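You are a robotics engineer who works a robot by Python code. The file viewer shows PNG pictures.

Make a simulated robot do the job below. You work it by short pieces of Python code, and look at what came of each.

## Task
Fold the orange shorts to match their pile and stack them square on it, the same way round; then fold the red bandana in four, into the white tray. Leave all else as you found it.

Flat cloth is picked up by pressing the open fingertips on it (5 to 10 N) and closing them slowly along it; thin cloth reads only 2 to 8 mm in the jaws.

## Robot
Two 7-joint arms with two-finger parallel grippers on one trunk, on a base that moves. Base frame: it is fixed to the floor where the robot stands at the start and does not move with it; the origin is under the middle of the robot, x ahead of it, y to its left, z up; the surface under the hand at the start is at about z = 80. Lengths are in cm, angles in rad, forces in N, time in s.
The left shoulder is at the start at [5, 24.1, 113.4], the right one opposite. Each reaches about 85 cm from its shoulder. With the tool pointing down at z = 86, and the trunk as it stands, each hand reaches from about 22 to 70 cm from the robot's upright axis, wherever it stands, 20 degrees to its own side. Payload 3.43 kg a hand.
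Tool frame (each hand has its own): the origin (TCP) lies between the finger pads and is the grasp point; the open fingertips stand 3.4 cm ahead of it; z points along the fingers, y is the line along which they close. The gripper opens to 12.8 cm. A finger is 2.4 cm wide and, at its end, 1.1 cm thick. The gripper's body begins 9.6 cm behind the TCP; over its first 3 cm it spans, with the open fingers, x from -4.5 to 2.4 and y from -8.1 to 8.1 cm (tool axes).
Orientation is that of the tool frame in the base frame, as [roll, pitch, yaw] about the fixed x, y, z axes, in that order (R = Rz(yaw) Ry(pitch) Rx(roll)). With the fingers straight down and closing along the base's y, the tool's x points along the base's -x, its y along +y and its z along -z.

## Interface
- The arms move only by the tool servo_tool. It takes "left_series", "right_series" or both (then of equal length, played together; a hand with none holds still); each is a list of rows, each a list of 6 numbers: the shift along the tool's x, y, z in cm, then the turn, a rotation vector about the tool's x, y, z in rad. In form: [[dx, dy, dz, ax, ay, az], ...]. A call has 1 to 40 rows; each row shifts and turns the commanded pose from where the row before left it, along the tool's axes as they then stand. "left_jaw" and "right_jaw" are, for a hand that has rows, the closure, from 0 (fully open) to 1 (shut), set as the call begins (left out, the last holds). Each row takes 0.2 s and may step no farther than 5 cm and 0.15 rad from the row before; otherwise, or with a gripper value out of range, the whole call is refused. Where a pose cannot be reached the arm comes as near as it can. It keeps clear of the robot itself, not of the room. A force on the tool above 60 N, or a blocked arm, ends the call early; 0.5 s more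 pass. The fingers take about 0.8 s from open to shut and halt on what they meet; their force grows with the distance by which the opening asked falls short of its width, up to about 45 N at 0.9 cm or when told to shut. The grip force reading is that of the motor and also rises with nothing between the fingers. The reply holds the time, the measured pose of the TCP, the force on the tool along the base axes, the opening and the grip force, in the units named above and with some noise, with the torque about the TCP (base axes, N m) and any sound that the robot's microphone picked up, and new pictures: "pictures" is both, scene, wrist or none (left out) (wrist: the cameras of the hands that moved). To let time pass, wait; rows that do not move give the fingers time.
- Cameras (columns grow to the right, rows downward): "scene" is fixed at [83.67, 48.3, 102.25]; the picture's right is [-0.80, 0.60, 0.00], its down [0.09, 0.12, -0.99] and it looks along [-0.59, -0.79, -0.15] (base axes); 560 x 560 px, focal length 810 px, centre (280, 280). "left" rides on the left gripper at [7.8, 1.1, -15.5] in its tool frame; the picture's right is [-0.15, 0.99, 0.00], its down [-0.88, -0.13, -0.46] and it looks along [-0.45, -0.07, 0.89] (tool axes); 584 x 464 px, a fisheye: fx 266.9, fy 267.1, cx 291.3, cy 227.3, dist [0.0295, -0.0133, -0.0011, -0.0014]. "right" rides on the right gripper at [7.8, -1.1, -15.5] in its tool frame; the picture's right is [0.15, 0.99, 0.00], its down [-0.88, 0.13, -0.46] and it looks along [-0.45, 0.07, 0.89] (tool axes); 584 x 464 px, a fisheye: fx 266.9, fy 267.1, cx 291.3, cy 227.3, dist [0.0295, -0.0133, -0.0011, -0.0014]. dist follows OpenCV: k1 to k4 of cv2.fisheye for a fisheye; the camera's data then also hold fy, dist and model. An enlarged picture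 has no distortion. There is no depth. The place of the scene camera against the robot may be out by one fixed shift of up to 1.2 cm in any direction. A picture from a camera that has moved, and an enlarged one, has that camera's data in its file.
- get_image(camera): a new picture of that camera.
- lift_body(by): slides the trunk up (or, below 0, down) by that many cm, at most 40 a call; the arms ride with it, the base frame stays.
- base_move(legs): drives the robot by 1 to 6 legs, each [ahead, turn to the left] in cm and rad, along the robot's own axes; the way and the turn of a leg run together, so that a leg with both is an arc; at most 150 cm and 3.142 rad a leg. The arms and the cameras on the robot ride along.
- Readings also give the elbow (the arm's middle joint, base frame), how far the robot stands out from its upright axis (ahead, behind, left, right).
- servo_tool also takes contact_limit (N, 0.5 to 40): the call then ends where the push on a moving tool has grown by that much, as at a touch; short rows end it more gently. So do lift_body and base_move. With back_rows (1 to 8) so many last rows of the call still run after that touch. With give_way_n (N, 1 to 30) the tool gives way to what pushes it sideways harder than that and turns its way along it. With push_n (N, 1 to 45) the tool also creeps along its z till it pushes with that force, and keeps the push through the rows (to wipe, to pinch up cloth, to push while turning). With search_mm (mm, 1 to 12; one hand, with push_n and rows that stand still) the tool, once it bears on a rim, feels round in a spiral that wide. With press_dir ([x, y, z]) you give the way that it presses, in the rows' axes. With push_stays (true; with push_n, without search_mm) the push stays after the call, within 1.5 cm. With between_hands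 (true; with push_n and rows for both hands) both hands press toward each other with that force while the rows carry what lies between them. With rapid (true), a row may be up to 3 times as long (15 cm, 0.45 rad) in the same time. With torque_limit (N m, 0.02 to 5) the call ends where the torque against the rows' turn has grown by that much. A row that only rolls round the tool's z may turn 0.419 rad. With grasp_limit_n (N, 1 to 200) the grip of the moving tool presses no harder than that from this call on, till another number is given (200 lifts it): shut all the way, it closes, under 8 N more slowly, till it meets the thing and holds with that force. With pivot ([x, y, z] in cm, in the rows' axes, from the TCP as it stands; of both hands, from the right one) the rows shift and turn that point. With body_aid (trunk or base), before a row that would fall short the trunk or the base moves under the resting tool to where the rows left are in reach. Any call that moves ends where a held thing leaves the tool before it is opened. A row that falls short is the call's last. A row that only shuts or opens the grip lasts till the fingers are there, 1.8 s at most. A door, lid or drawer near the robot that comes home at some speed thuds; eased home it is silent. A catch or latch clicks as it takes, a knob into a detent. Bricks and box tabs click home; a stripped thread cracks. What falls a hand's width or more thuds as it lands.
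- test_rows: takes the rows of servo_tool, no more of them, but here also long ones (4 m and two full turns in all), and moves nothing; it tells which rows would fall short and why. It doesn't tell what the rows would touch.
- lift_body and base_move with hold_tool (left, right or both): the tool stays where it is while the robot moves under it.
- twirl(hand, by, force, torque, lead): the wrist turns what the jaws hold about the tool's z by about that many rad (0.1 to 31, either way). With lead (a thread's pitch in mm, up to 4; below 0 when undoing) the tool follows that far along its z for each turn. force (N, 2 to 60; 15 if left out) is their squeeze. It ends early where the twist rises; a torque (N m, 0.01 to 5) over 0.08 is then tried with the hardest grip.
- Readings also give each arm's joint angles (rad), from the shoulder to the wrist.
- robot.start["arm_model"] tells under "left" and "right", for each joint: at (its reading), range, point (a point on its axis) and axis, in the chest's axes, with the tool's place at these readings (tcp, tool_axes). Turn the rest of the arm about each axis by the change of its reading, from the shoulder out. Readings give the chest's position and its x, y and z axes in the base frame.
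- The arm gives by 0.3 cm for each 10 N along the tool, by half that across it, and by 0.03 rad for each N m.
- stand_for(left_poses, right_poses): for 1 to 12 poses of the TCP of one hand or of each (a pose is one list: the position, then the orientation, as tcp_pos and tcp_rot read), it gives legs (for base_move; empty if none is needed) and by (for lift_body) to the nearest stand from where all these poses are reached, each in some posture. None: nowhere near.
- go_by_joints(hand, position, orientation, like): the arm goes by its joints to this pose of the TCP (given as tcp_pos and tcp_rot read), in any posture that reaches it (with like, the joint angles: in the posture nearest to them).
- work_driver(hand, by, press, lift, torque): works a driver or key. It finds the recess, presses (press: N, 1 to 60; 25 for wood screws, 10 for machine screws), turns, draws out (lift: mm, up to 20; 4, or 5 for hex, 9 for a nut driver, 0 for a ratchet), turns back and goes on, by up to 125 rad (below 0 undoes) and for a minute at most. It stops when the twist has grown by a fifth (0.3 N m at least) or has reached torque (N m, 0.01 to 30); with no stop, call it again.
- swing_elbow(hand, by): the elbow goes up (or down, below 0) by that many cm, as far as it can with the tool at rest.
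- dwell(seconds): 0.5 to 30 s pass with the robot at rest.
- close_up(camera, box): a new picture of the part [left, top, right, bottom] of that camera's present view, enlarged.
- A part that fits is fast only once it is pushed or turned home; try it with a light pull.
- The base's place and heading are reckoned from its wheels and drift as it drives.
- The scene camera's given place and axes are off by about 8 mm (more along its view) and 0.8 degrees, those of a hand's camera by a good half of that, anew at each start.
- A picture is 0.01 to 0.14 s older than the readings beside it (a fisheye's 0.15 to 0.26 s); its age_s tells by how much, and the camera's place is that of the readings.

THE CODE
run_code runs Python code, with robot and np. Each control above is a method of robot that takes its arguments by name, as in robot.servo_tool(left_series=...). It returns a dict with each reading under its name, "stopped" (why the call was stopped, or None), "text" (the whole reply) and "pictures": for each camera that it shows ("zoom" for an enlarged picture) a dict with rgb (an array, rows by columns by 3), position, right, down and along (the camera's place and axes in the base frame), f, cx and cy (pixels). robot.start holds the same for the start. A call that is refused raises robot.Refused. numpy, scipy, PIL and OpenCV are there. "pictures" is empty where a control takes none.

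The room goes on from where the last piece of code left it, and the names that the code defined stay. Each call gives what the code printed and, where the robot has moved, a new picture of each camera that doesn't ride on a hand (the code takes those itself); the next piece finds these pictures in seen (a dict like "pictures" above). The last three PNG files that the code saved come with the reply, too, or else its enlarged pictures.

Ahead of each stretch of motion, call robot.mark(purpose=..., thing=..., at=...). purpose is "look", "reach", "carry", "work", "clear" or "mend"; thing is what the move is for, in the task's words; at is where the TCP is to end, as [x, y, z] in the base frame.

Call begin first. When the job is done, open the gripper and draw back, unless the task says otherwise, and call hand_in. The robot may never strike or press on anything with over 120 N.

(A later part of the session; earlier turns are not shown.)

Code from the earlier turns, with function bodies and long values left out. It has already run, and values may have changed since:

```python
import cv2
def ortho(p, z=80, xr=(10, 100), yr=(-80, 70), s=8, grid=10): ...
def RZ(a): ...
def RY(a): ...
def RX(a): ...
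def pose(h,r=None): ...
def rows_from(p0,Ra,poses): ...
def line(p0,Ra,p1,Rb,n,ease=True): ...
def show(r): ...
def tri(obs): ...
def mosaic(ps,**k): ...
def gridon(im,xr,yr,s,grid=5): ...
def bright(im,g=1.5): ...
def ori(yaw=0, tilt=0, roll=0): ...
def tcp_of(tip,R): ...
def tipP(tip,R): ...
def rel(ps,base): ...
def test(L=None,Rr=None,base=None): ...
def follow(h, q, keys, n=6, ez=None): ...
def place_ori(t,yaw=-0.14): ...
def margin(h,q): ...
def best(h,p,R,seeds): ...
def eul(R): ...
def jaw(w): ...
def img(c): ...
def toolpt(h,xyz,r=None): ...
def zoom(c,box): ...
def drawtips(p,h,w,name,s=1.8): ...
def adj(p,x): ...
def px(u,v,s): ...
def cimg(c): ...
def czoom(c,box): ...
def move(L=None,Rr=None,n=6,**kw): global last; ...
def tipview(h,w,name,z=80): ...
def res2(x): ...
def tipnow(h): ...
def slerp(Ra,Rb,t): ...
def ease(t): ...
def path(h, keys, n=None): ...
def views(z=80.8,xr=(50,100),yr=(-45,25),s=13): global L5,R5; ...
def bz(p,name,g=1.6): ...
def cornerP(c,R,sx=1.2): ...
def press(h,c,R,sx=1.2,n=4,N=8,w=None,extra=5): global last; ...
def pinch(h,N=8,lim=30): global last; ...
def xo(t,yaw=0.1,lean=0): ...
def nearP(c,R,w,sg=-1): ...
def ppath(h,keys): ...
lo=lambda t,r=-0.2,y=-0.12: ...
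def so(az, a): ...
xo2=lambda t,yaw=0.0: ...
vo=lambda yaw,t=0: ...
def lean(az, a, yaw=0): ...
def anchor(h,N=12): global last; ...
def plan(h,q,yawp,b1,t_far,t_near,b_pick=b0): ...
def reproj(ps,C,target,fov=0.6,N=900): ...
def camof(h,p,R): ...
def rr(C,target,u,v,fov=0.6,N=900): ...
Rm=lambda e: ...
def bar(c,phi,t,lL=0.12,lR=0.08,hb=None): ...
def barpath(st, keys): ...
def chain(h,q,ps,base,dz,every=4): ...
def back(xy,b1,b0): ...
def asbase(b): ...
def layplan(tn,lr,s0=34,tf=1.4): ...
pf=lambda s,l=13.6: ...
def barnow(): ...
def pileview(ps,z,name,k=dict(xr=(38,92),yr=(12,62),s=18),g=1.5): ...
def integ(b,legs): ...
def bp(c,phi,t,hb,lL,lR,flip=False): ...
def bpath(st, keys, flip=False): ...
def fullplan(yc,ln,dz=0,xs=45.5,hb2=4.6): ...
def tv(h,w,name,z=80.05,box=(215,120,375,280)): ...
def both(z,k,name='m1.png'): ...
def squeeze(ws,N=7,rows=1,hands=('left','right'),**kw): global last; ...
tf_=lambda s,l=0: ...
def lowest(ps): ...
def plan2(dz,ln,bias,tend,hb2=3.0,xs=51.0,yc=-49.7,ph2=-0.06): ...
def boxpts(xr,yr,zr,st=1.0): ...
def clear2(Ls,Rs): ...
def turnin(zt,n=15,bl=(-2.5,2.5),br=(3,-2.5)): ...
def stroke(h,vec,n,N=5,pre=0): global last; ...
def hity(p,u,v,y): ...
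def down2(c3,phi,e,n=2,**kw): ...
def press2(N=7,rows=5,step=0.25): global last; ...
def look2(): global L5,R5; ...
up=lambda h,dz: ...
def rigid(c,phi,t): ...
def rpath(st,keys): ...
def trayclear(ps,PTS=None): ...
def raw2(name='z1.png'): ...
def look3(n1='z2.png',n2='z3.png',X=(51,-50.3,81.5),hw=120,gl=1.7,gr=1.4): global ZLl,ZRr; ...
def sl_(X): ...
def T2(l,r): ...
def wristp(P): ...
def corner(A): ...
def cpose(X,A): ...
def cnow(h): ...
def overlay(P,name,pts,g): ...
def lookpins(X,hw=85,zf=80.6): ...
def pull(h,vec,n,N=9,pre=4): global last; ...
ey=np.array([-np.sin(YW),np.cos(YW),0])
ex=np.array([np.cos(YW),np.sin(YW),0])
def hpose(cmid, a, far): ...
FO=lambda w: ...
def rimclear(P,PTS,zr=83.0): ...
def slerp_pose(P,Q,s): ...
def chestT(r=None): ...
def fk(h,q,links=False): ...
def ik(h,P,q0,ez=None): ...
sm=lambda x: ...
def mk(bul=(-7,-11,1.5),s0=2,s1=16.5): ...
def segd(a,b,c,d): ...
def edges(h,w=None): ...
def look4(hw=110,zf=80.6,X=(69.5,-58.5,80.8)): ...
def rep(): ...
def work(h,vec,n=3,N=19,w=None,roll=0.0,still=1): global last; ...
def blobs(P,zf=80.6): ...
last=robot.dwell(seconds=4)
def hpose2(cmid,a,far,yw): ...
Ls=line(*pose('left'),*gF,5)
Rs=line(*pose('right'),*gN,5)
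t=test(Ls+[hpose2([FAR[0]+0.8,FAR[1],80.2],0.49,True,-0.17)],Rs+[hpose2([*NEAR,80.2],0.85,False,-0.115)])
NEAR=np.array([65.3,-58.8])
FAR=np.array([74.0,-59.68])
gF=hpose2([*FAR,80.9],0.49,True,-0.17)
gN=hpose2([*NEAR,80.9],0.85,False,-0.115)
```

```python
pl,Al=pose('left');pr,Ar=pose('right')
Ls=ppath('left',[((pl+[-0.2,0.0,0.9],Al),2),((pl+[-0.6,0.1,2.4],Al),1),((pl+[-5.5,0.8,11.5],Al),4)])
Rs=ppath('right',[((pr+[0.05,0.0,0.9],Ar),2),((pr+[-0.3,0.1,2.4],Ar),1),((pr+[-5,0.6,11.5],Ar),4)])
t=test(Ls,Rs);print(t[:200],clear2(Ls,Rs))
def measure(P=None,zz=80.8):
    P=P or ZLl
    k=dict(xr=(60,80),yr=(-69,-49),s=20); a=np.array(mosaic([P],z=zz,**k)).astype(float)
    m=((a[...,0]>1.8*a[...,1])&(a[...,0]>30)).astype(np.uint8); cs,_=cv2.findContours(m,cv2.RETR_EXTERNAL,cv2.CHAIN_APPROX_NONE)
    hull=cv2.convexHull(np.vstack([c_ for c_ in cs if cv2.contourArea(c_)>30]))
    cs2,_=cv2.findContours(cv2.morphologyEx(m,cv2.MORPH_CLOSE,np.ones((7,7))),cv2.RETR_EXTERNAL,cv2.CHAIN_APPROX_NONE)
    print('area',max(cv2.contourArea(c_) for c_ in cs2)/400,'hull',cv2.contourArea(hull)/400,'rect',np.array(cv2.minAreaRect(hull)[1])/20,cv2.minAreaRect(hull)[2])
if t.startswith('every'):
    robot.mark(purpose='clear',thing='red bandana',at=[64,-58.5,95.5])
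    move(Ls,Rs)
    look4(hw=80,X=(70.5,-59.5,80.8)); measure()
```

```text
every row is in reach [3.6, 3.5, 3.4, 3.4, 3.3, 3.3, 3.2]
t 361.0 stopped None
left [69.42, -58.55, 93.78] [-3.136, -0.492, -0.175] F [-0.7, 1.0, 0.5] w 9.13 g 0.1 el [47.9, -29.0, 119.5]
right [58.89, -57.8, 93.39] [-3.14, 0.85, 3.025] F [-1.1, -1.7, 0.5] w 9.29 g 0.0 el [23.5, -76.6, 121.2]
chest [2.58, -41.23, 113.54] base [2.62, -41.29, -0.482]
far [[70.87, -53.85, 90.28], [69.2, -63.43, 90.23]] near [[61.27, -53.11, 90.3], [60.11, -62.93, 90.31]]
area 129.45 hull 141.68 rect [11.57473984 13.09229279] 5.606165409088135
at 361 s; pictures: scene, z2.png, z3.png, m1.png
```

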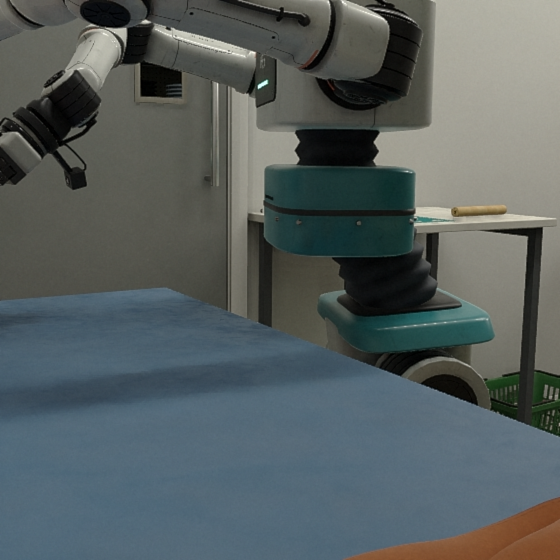

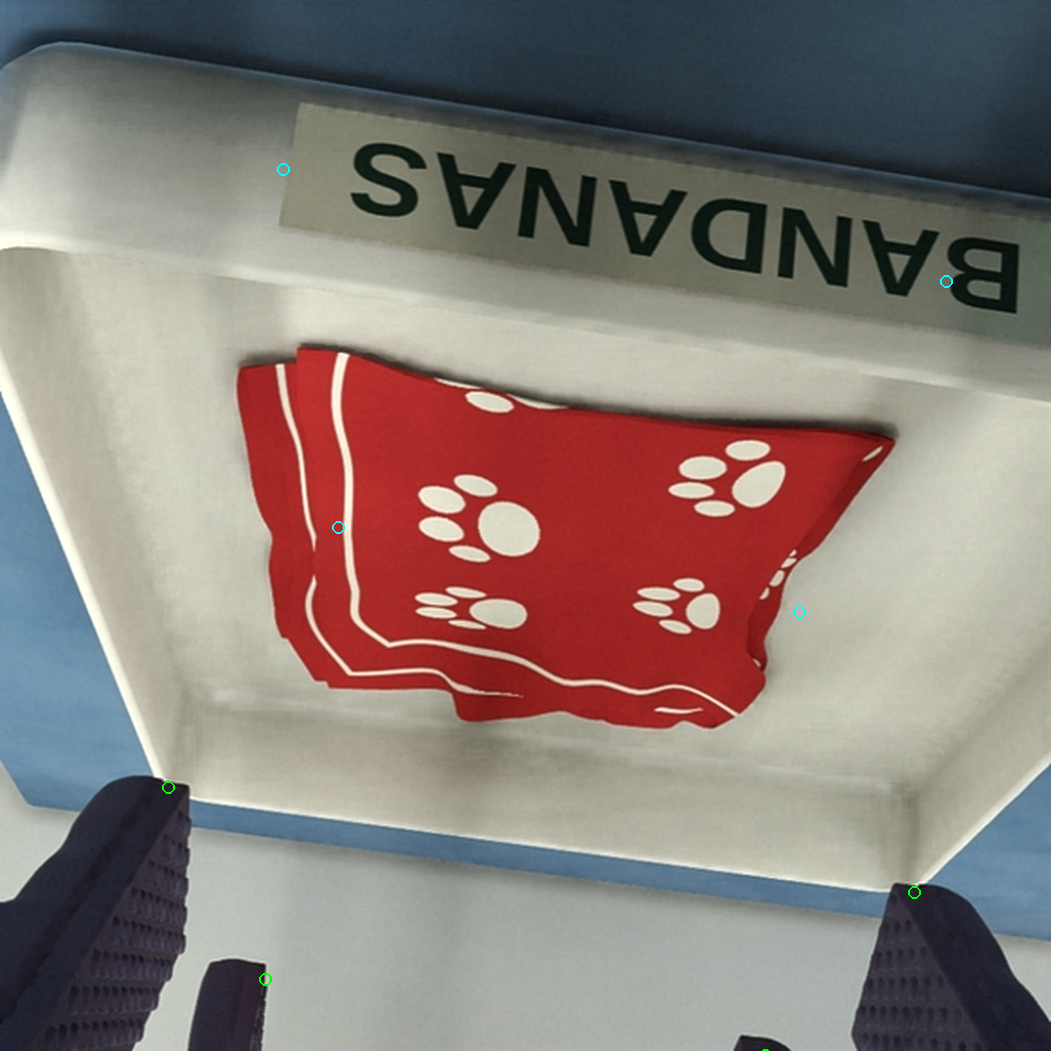

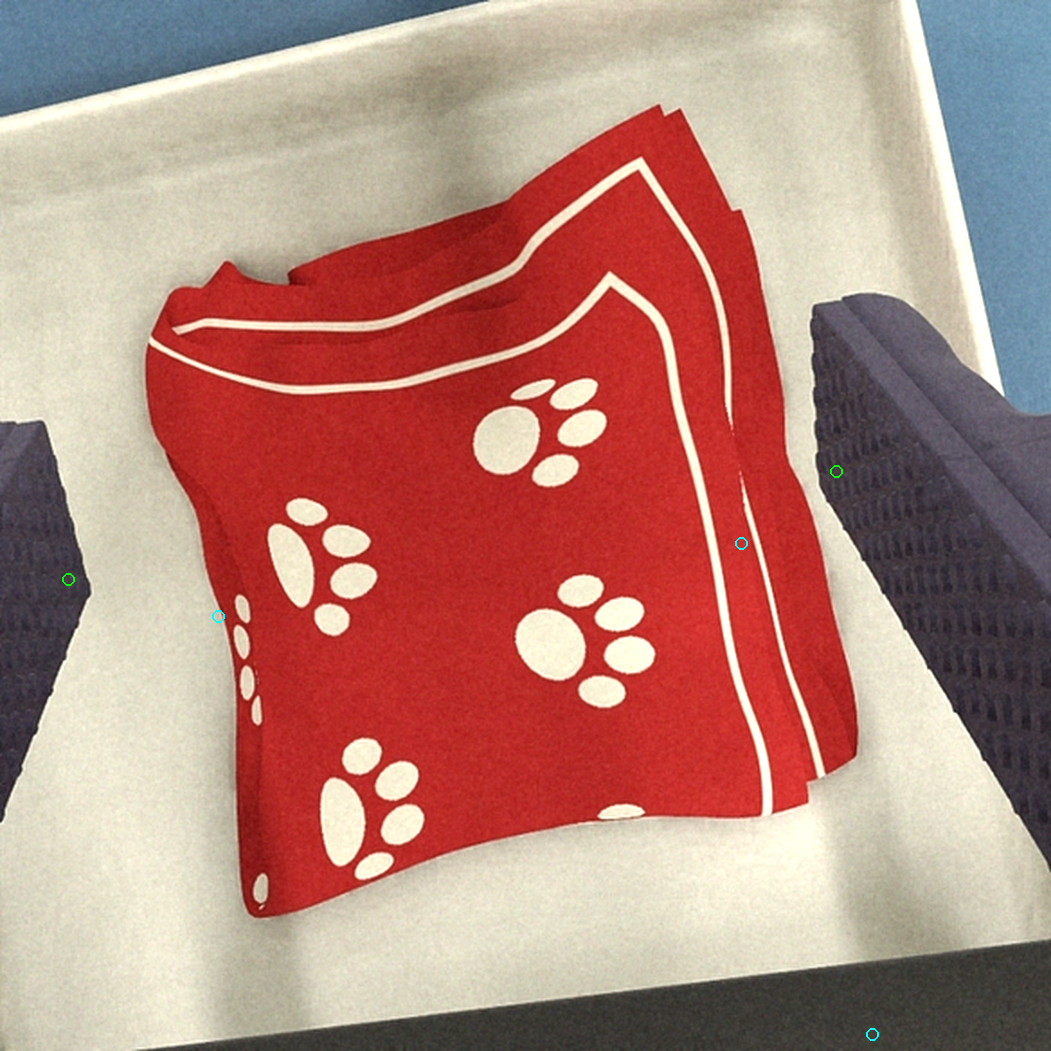

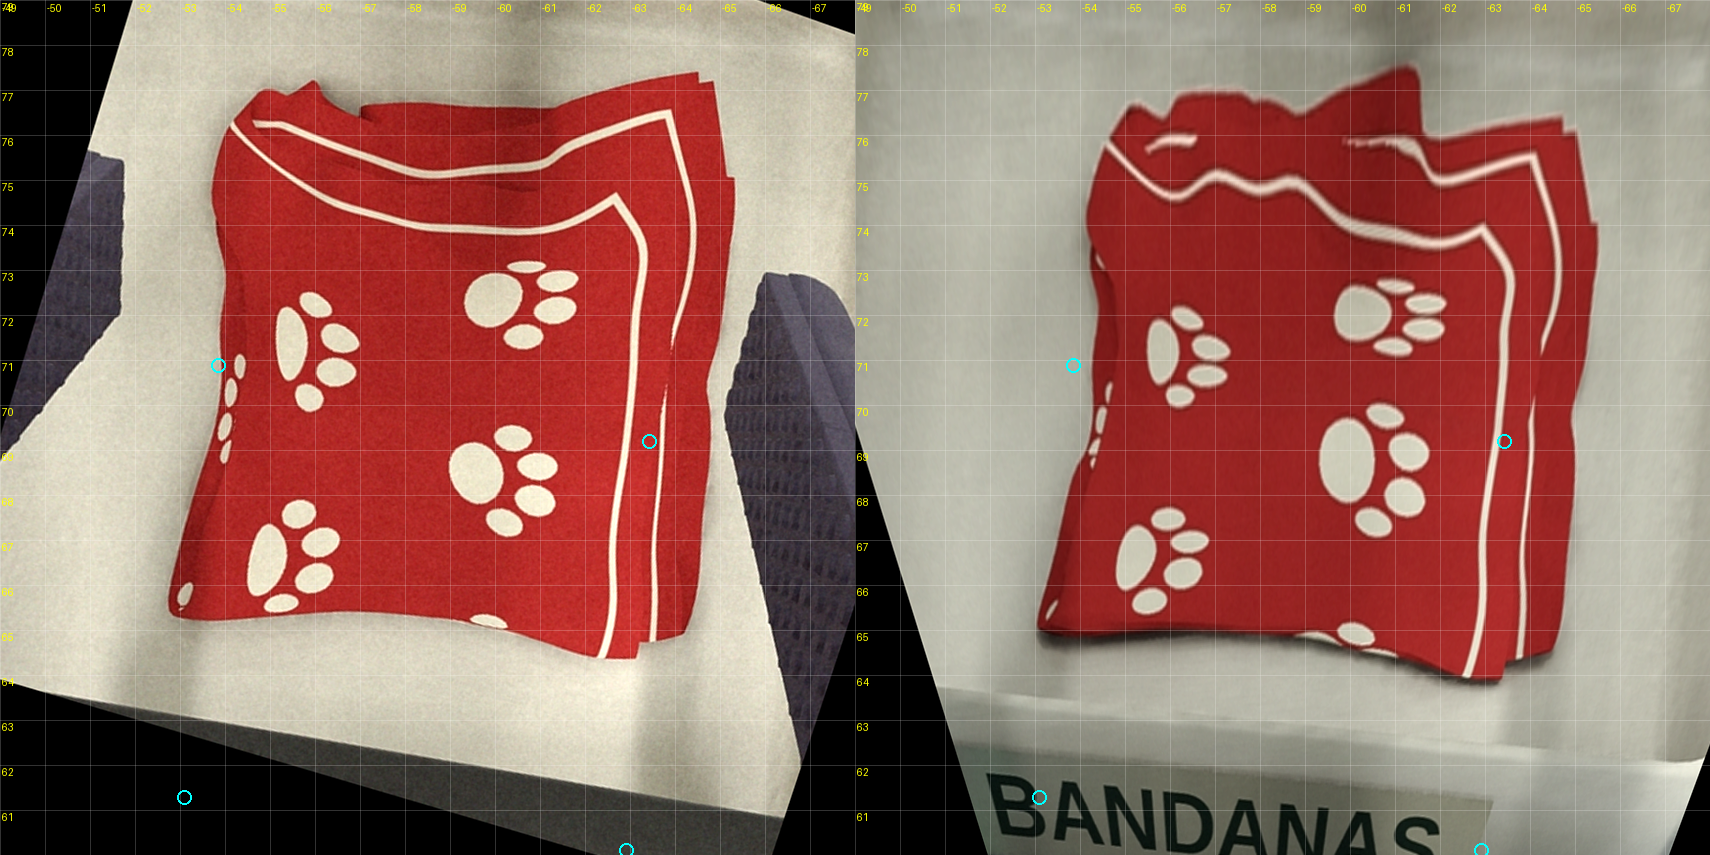

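```python
print(pose('left')); print(pose('right'))
```

```text
(array([ 69.42, -58.55,  93.78]), array([[ 0.86792797, -0.17150387,  0.46614103],
       [-0.15345714, -0.98517111, -0.07673838],
       [ 0.47238961, -0.00492928, -0.88137606]]))
(array([ 58.89, -57.8 ,  93.39]), array([[-0.65550237,  0.11751693,  0.74599357],
       [ 0.07677497,  0.99307032, -0.08897718],
       [-0.75128041, -0.00105112, -0.65998231]]))
at 361 s; pictures: none, as the robot has not moved
```

```python
pl,Rl=pose('left'); pr,Rr_=pose('right')
for dl,dr in (((-10,8,8),(-10,-3,6)),((-8,10,9),(-9,-2,6)),((-10,4,7),(-10,-1,6))):
    L=line(pl,Rl,pl+np.array(dl),Rl,7); R=line(pr,Rr_,pr+np.array(dr),Rr_,7)
    print(dl,dr,test(L,R)[:200]); print(clear2(L,R))
print({k:v for k,v in last.items() if 'elbow' in k or 'chest' in k})
```

```text
(-10, 8, 8) (-10, -3, 6) every row is in reach
[3.2, 3.2, 3.2, 3.1, 3.1, 3.1, 3.1]
(-8, 10, 9) (-9, -2, 6) every row is in reach
[3.4, 3.5, 3.7, 3.9, 4.1, 4.2, 4.3]
(-10, 4, 7) (-10, -1, 6) every row is in reach
[3.3, 3.3, 3.2, 3.2, 3.2, 3.2, 3.2]
{'left_elbow': [47.9, -29.0, 119.5], 'right_elbow': [23.5, -76.6, 121.2], 'chest position': [2.58, -41.23, 113.54], 'chest axes': [[0.8862, -0.4632, -0.0002], [0.4632, 0.8862, -0.0001], [0.0002, 0.0, 1.0]]}
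at 361 s; pictures: scene
```

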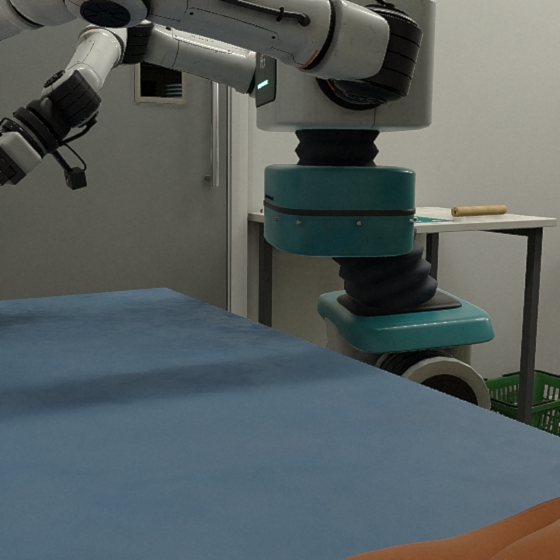

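```python
dl=np.array((-7,12,10.)); dr=np.array((-9,-2,6.))
L=line(pl,Rl,pl+dl,Rl,7); R=line(pr,Rr_,pr+dr,Rr_,7)
t=test(L,R); print(t[:200]); print(clear2(L,R))
if t.startswith('every'):
    robot.mark(purpose='clear',thing='red bandana',at=[float(v) for v in (pl+dl)])
    r=move(L,R,left_jaw=0,right_jaw=0,pictures='wrist')
    from PIL import Image
    for h in ('left','right'):
        im=robot.get_image(camera=h)['pictures'][h]
        Image.fromarray(im['rgb']).resize((1168,928),Image.LANCZOS).save(f'/tmp/final_{h}.png')
```

```text
every row is in reach
[3.5, 3.8, 4.1, 4.5, 4.9, 5.3, 5.5]
t 362.9 stopped None
left [62.37, -46.58, 103.76] [-3.138, -0.492, -0.173] F [0.4, -0.4, 1.0] w 12.79 g 0.1 el [46.1, -15.1, 125.2]
right [49.85, -59.78, 99.35] [-3.14, 0.848, 3.023] F [0.1, -1.6, 3.2] w 12.78 g 0.1 el [18.4, -81.6, 126.7]
chest [2.57, -41.22, 113.54] base [2.62, -41.29, -0.482]
at 363 s; pictures: scene, final_left.png, final_right.png
```

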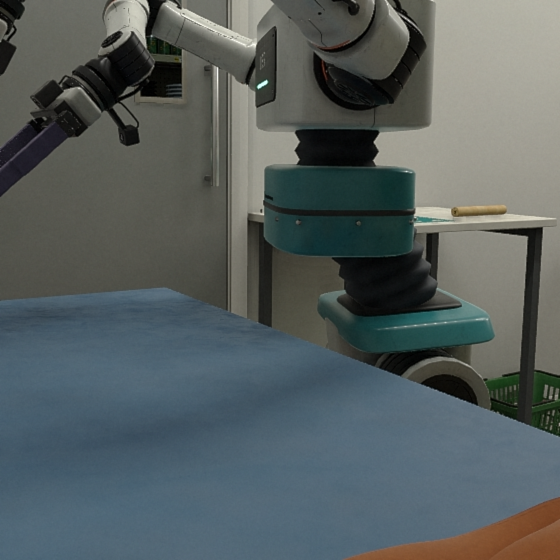

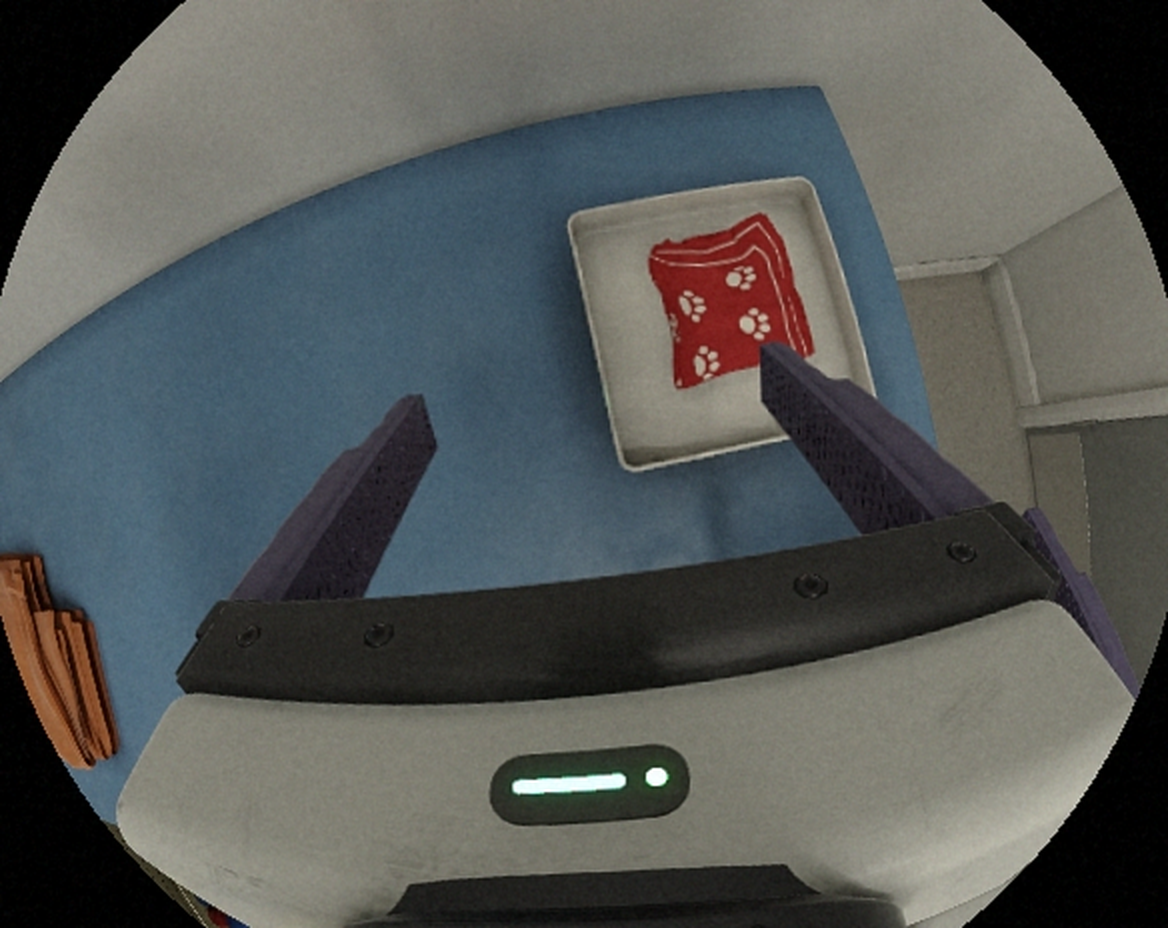

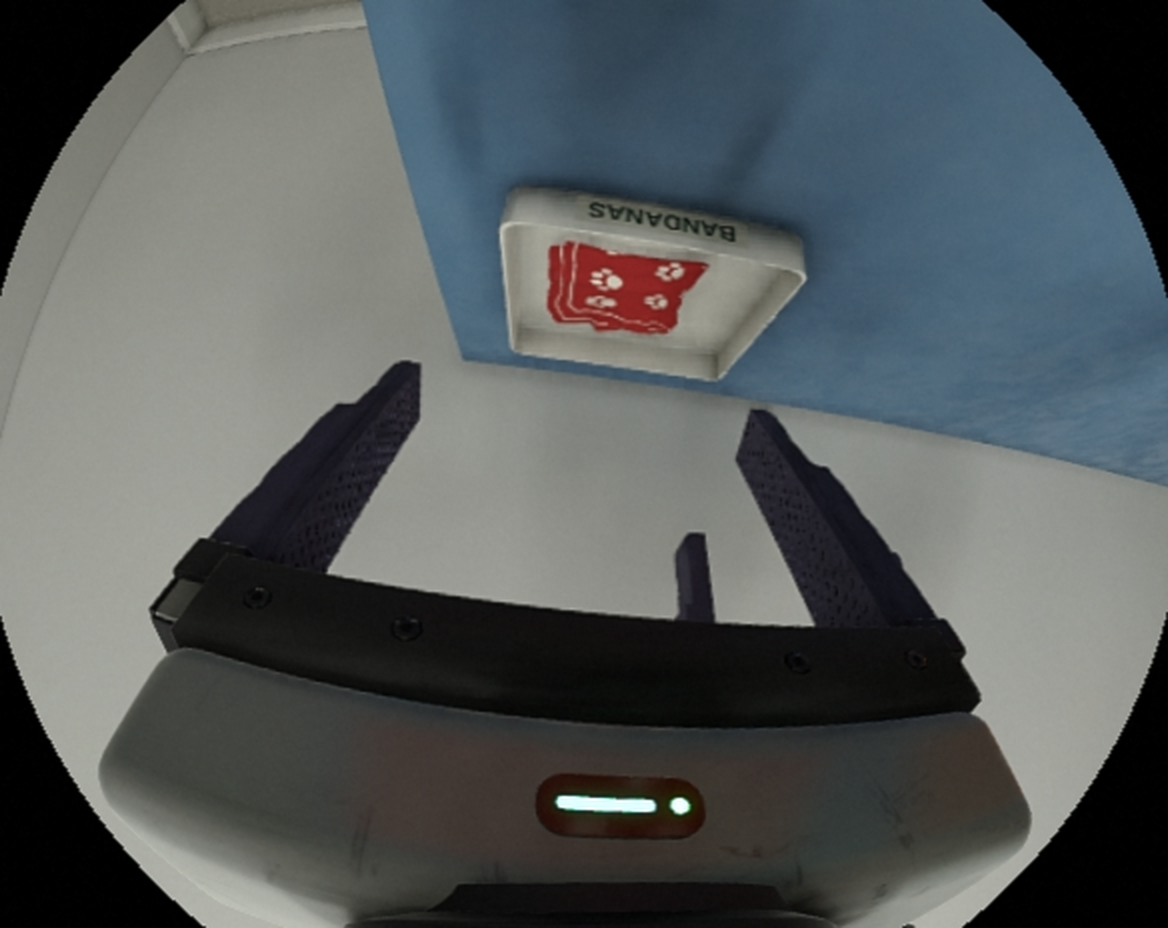

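```python
z=robot.close_up(camera='left',box=[275,70,455,250])['pictures']['zoom']
Image.fromarray(z['rgb']).save('/tmp/f1.png')
z=robot.close_up(camera='left',box=[0,260,130,400])['pictures']['zoom']
Image.fromarray(z['rgb']).save('/tmp/f2.png')
```

```text
at 363 s; pictures: f1.png, f2.png
```

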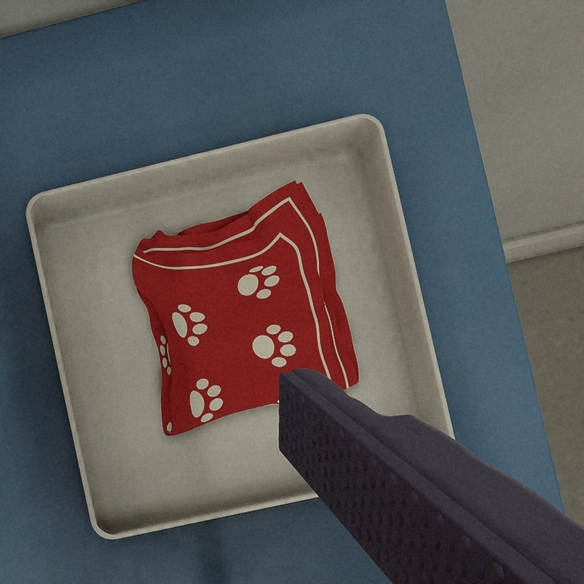

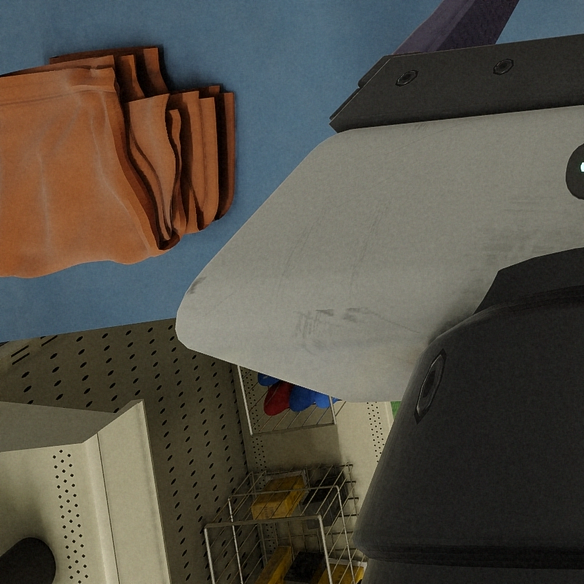

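Request:
hand_in()

```text
Handed in.
```

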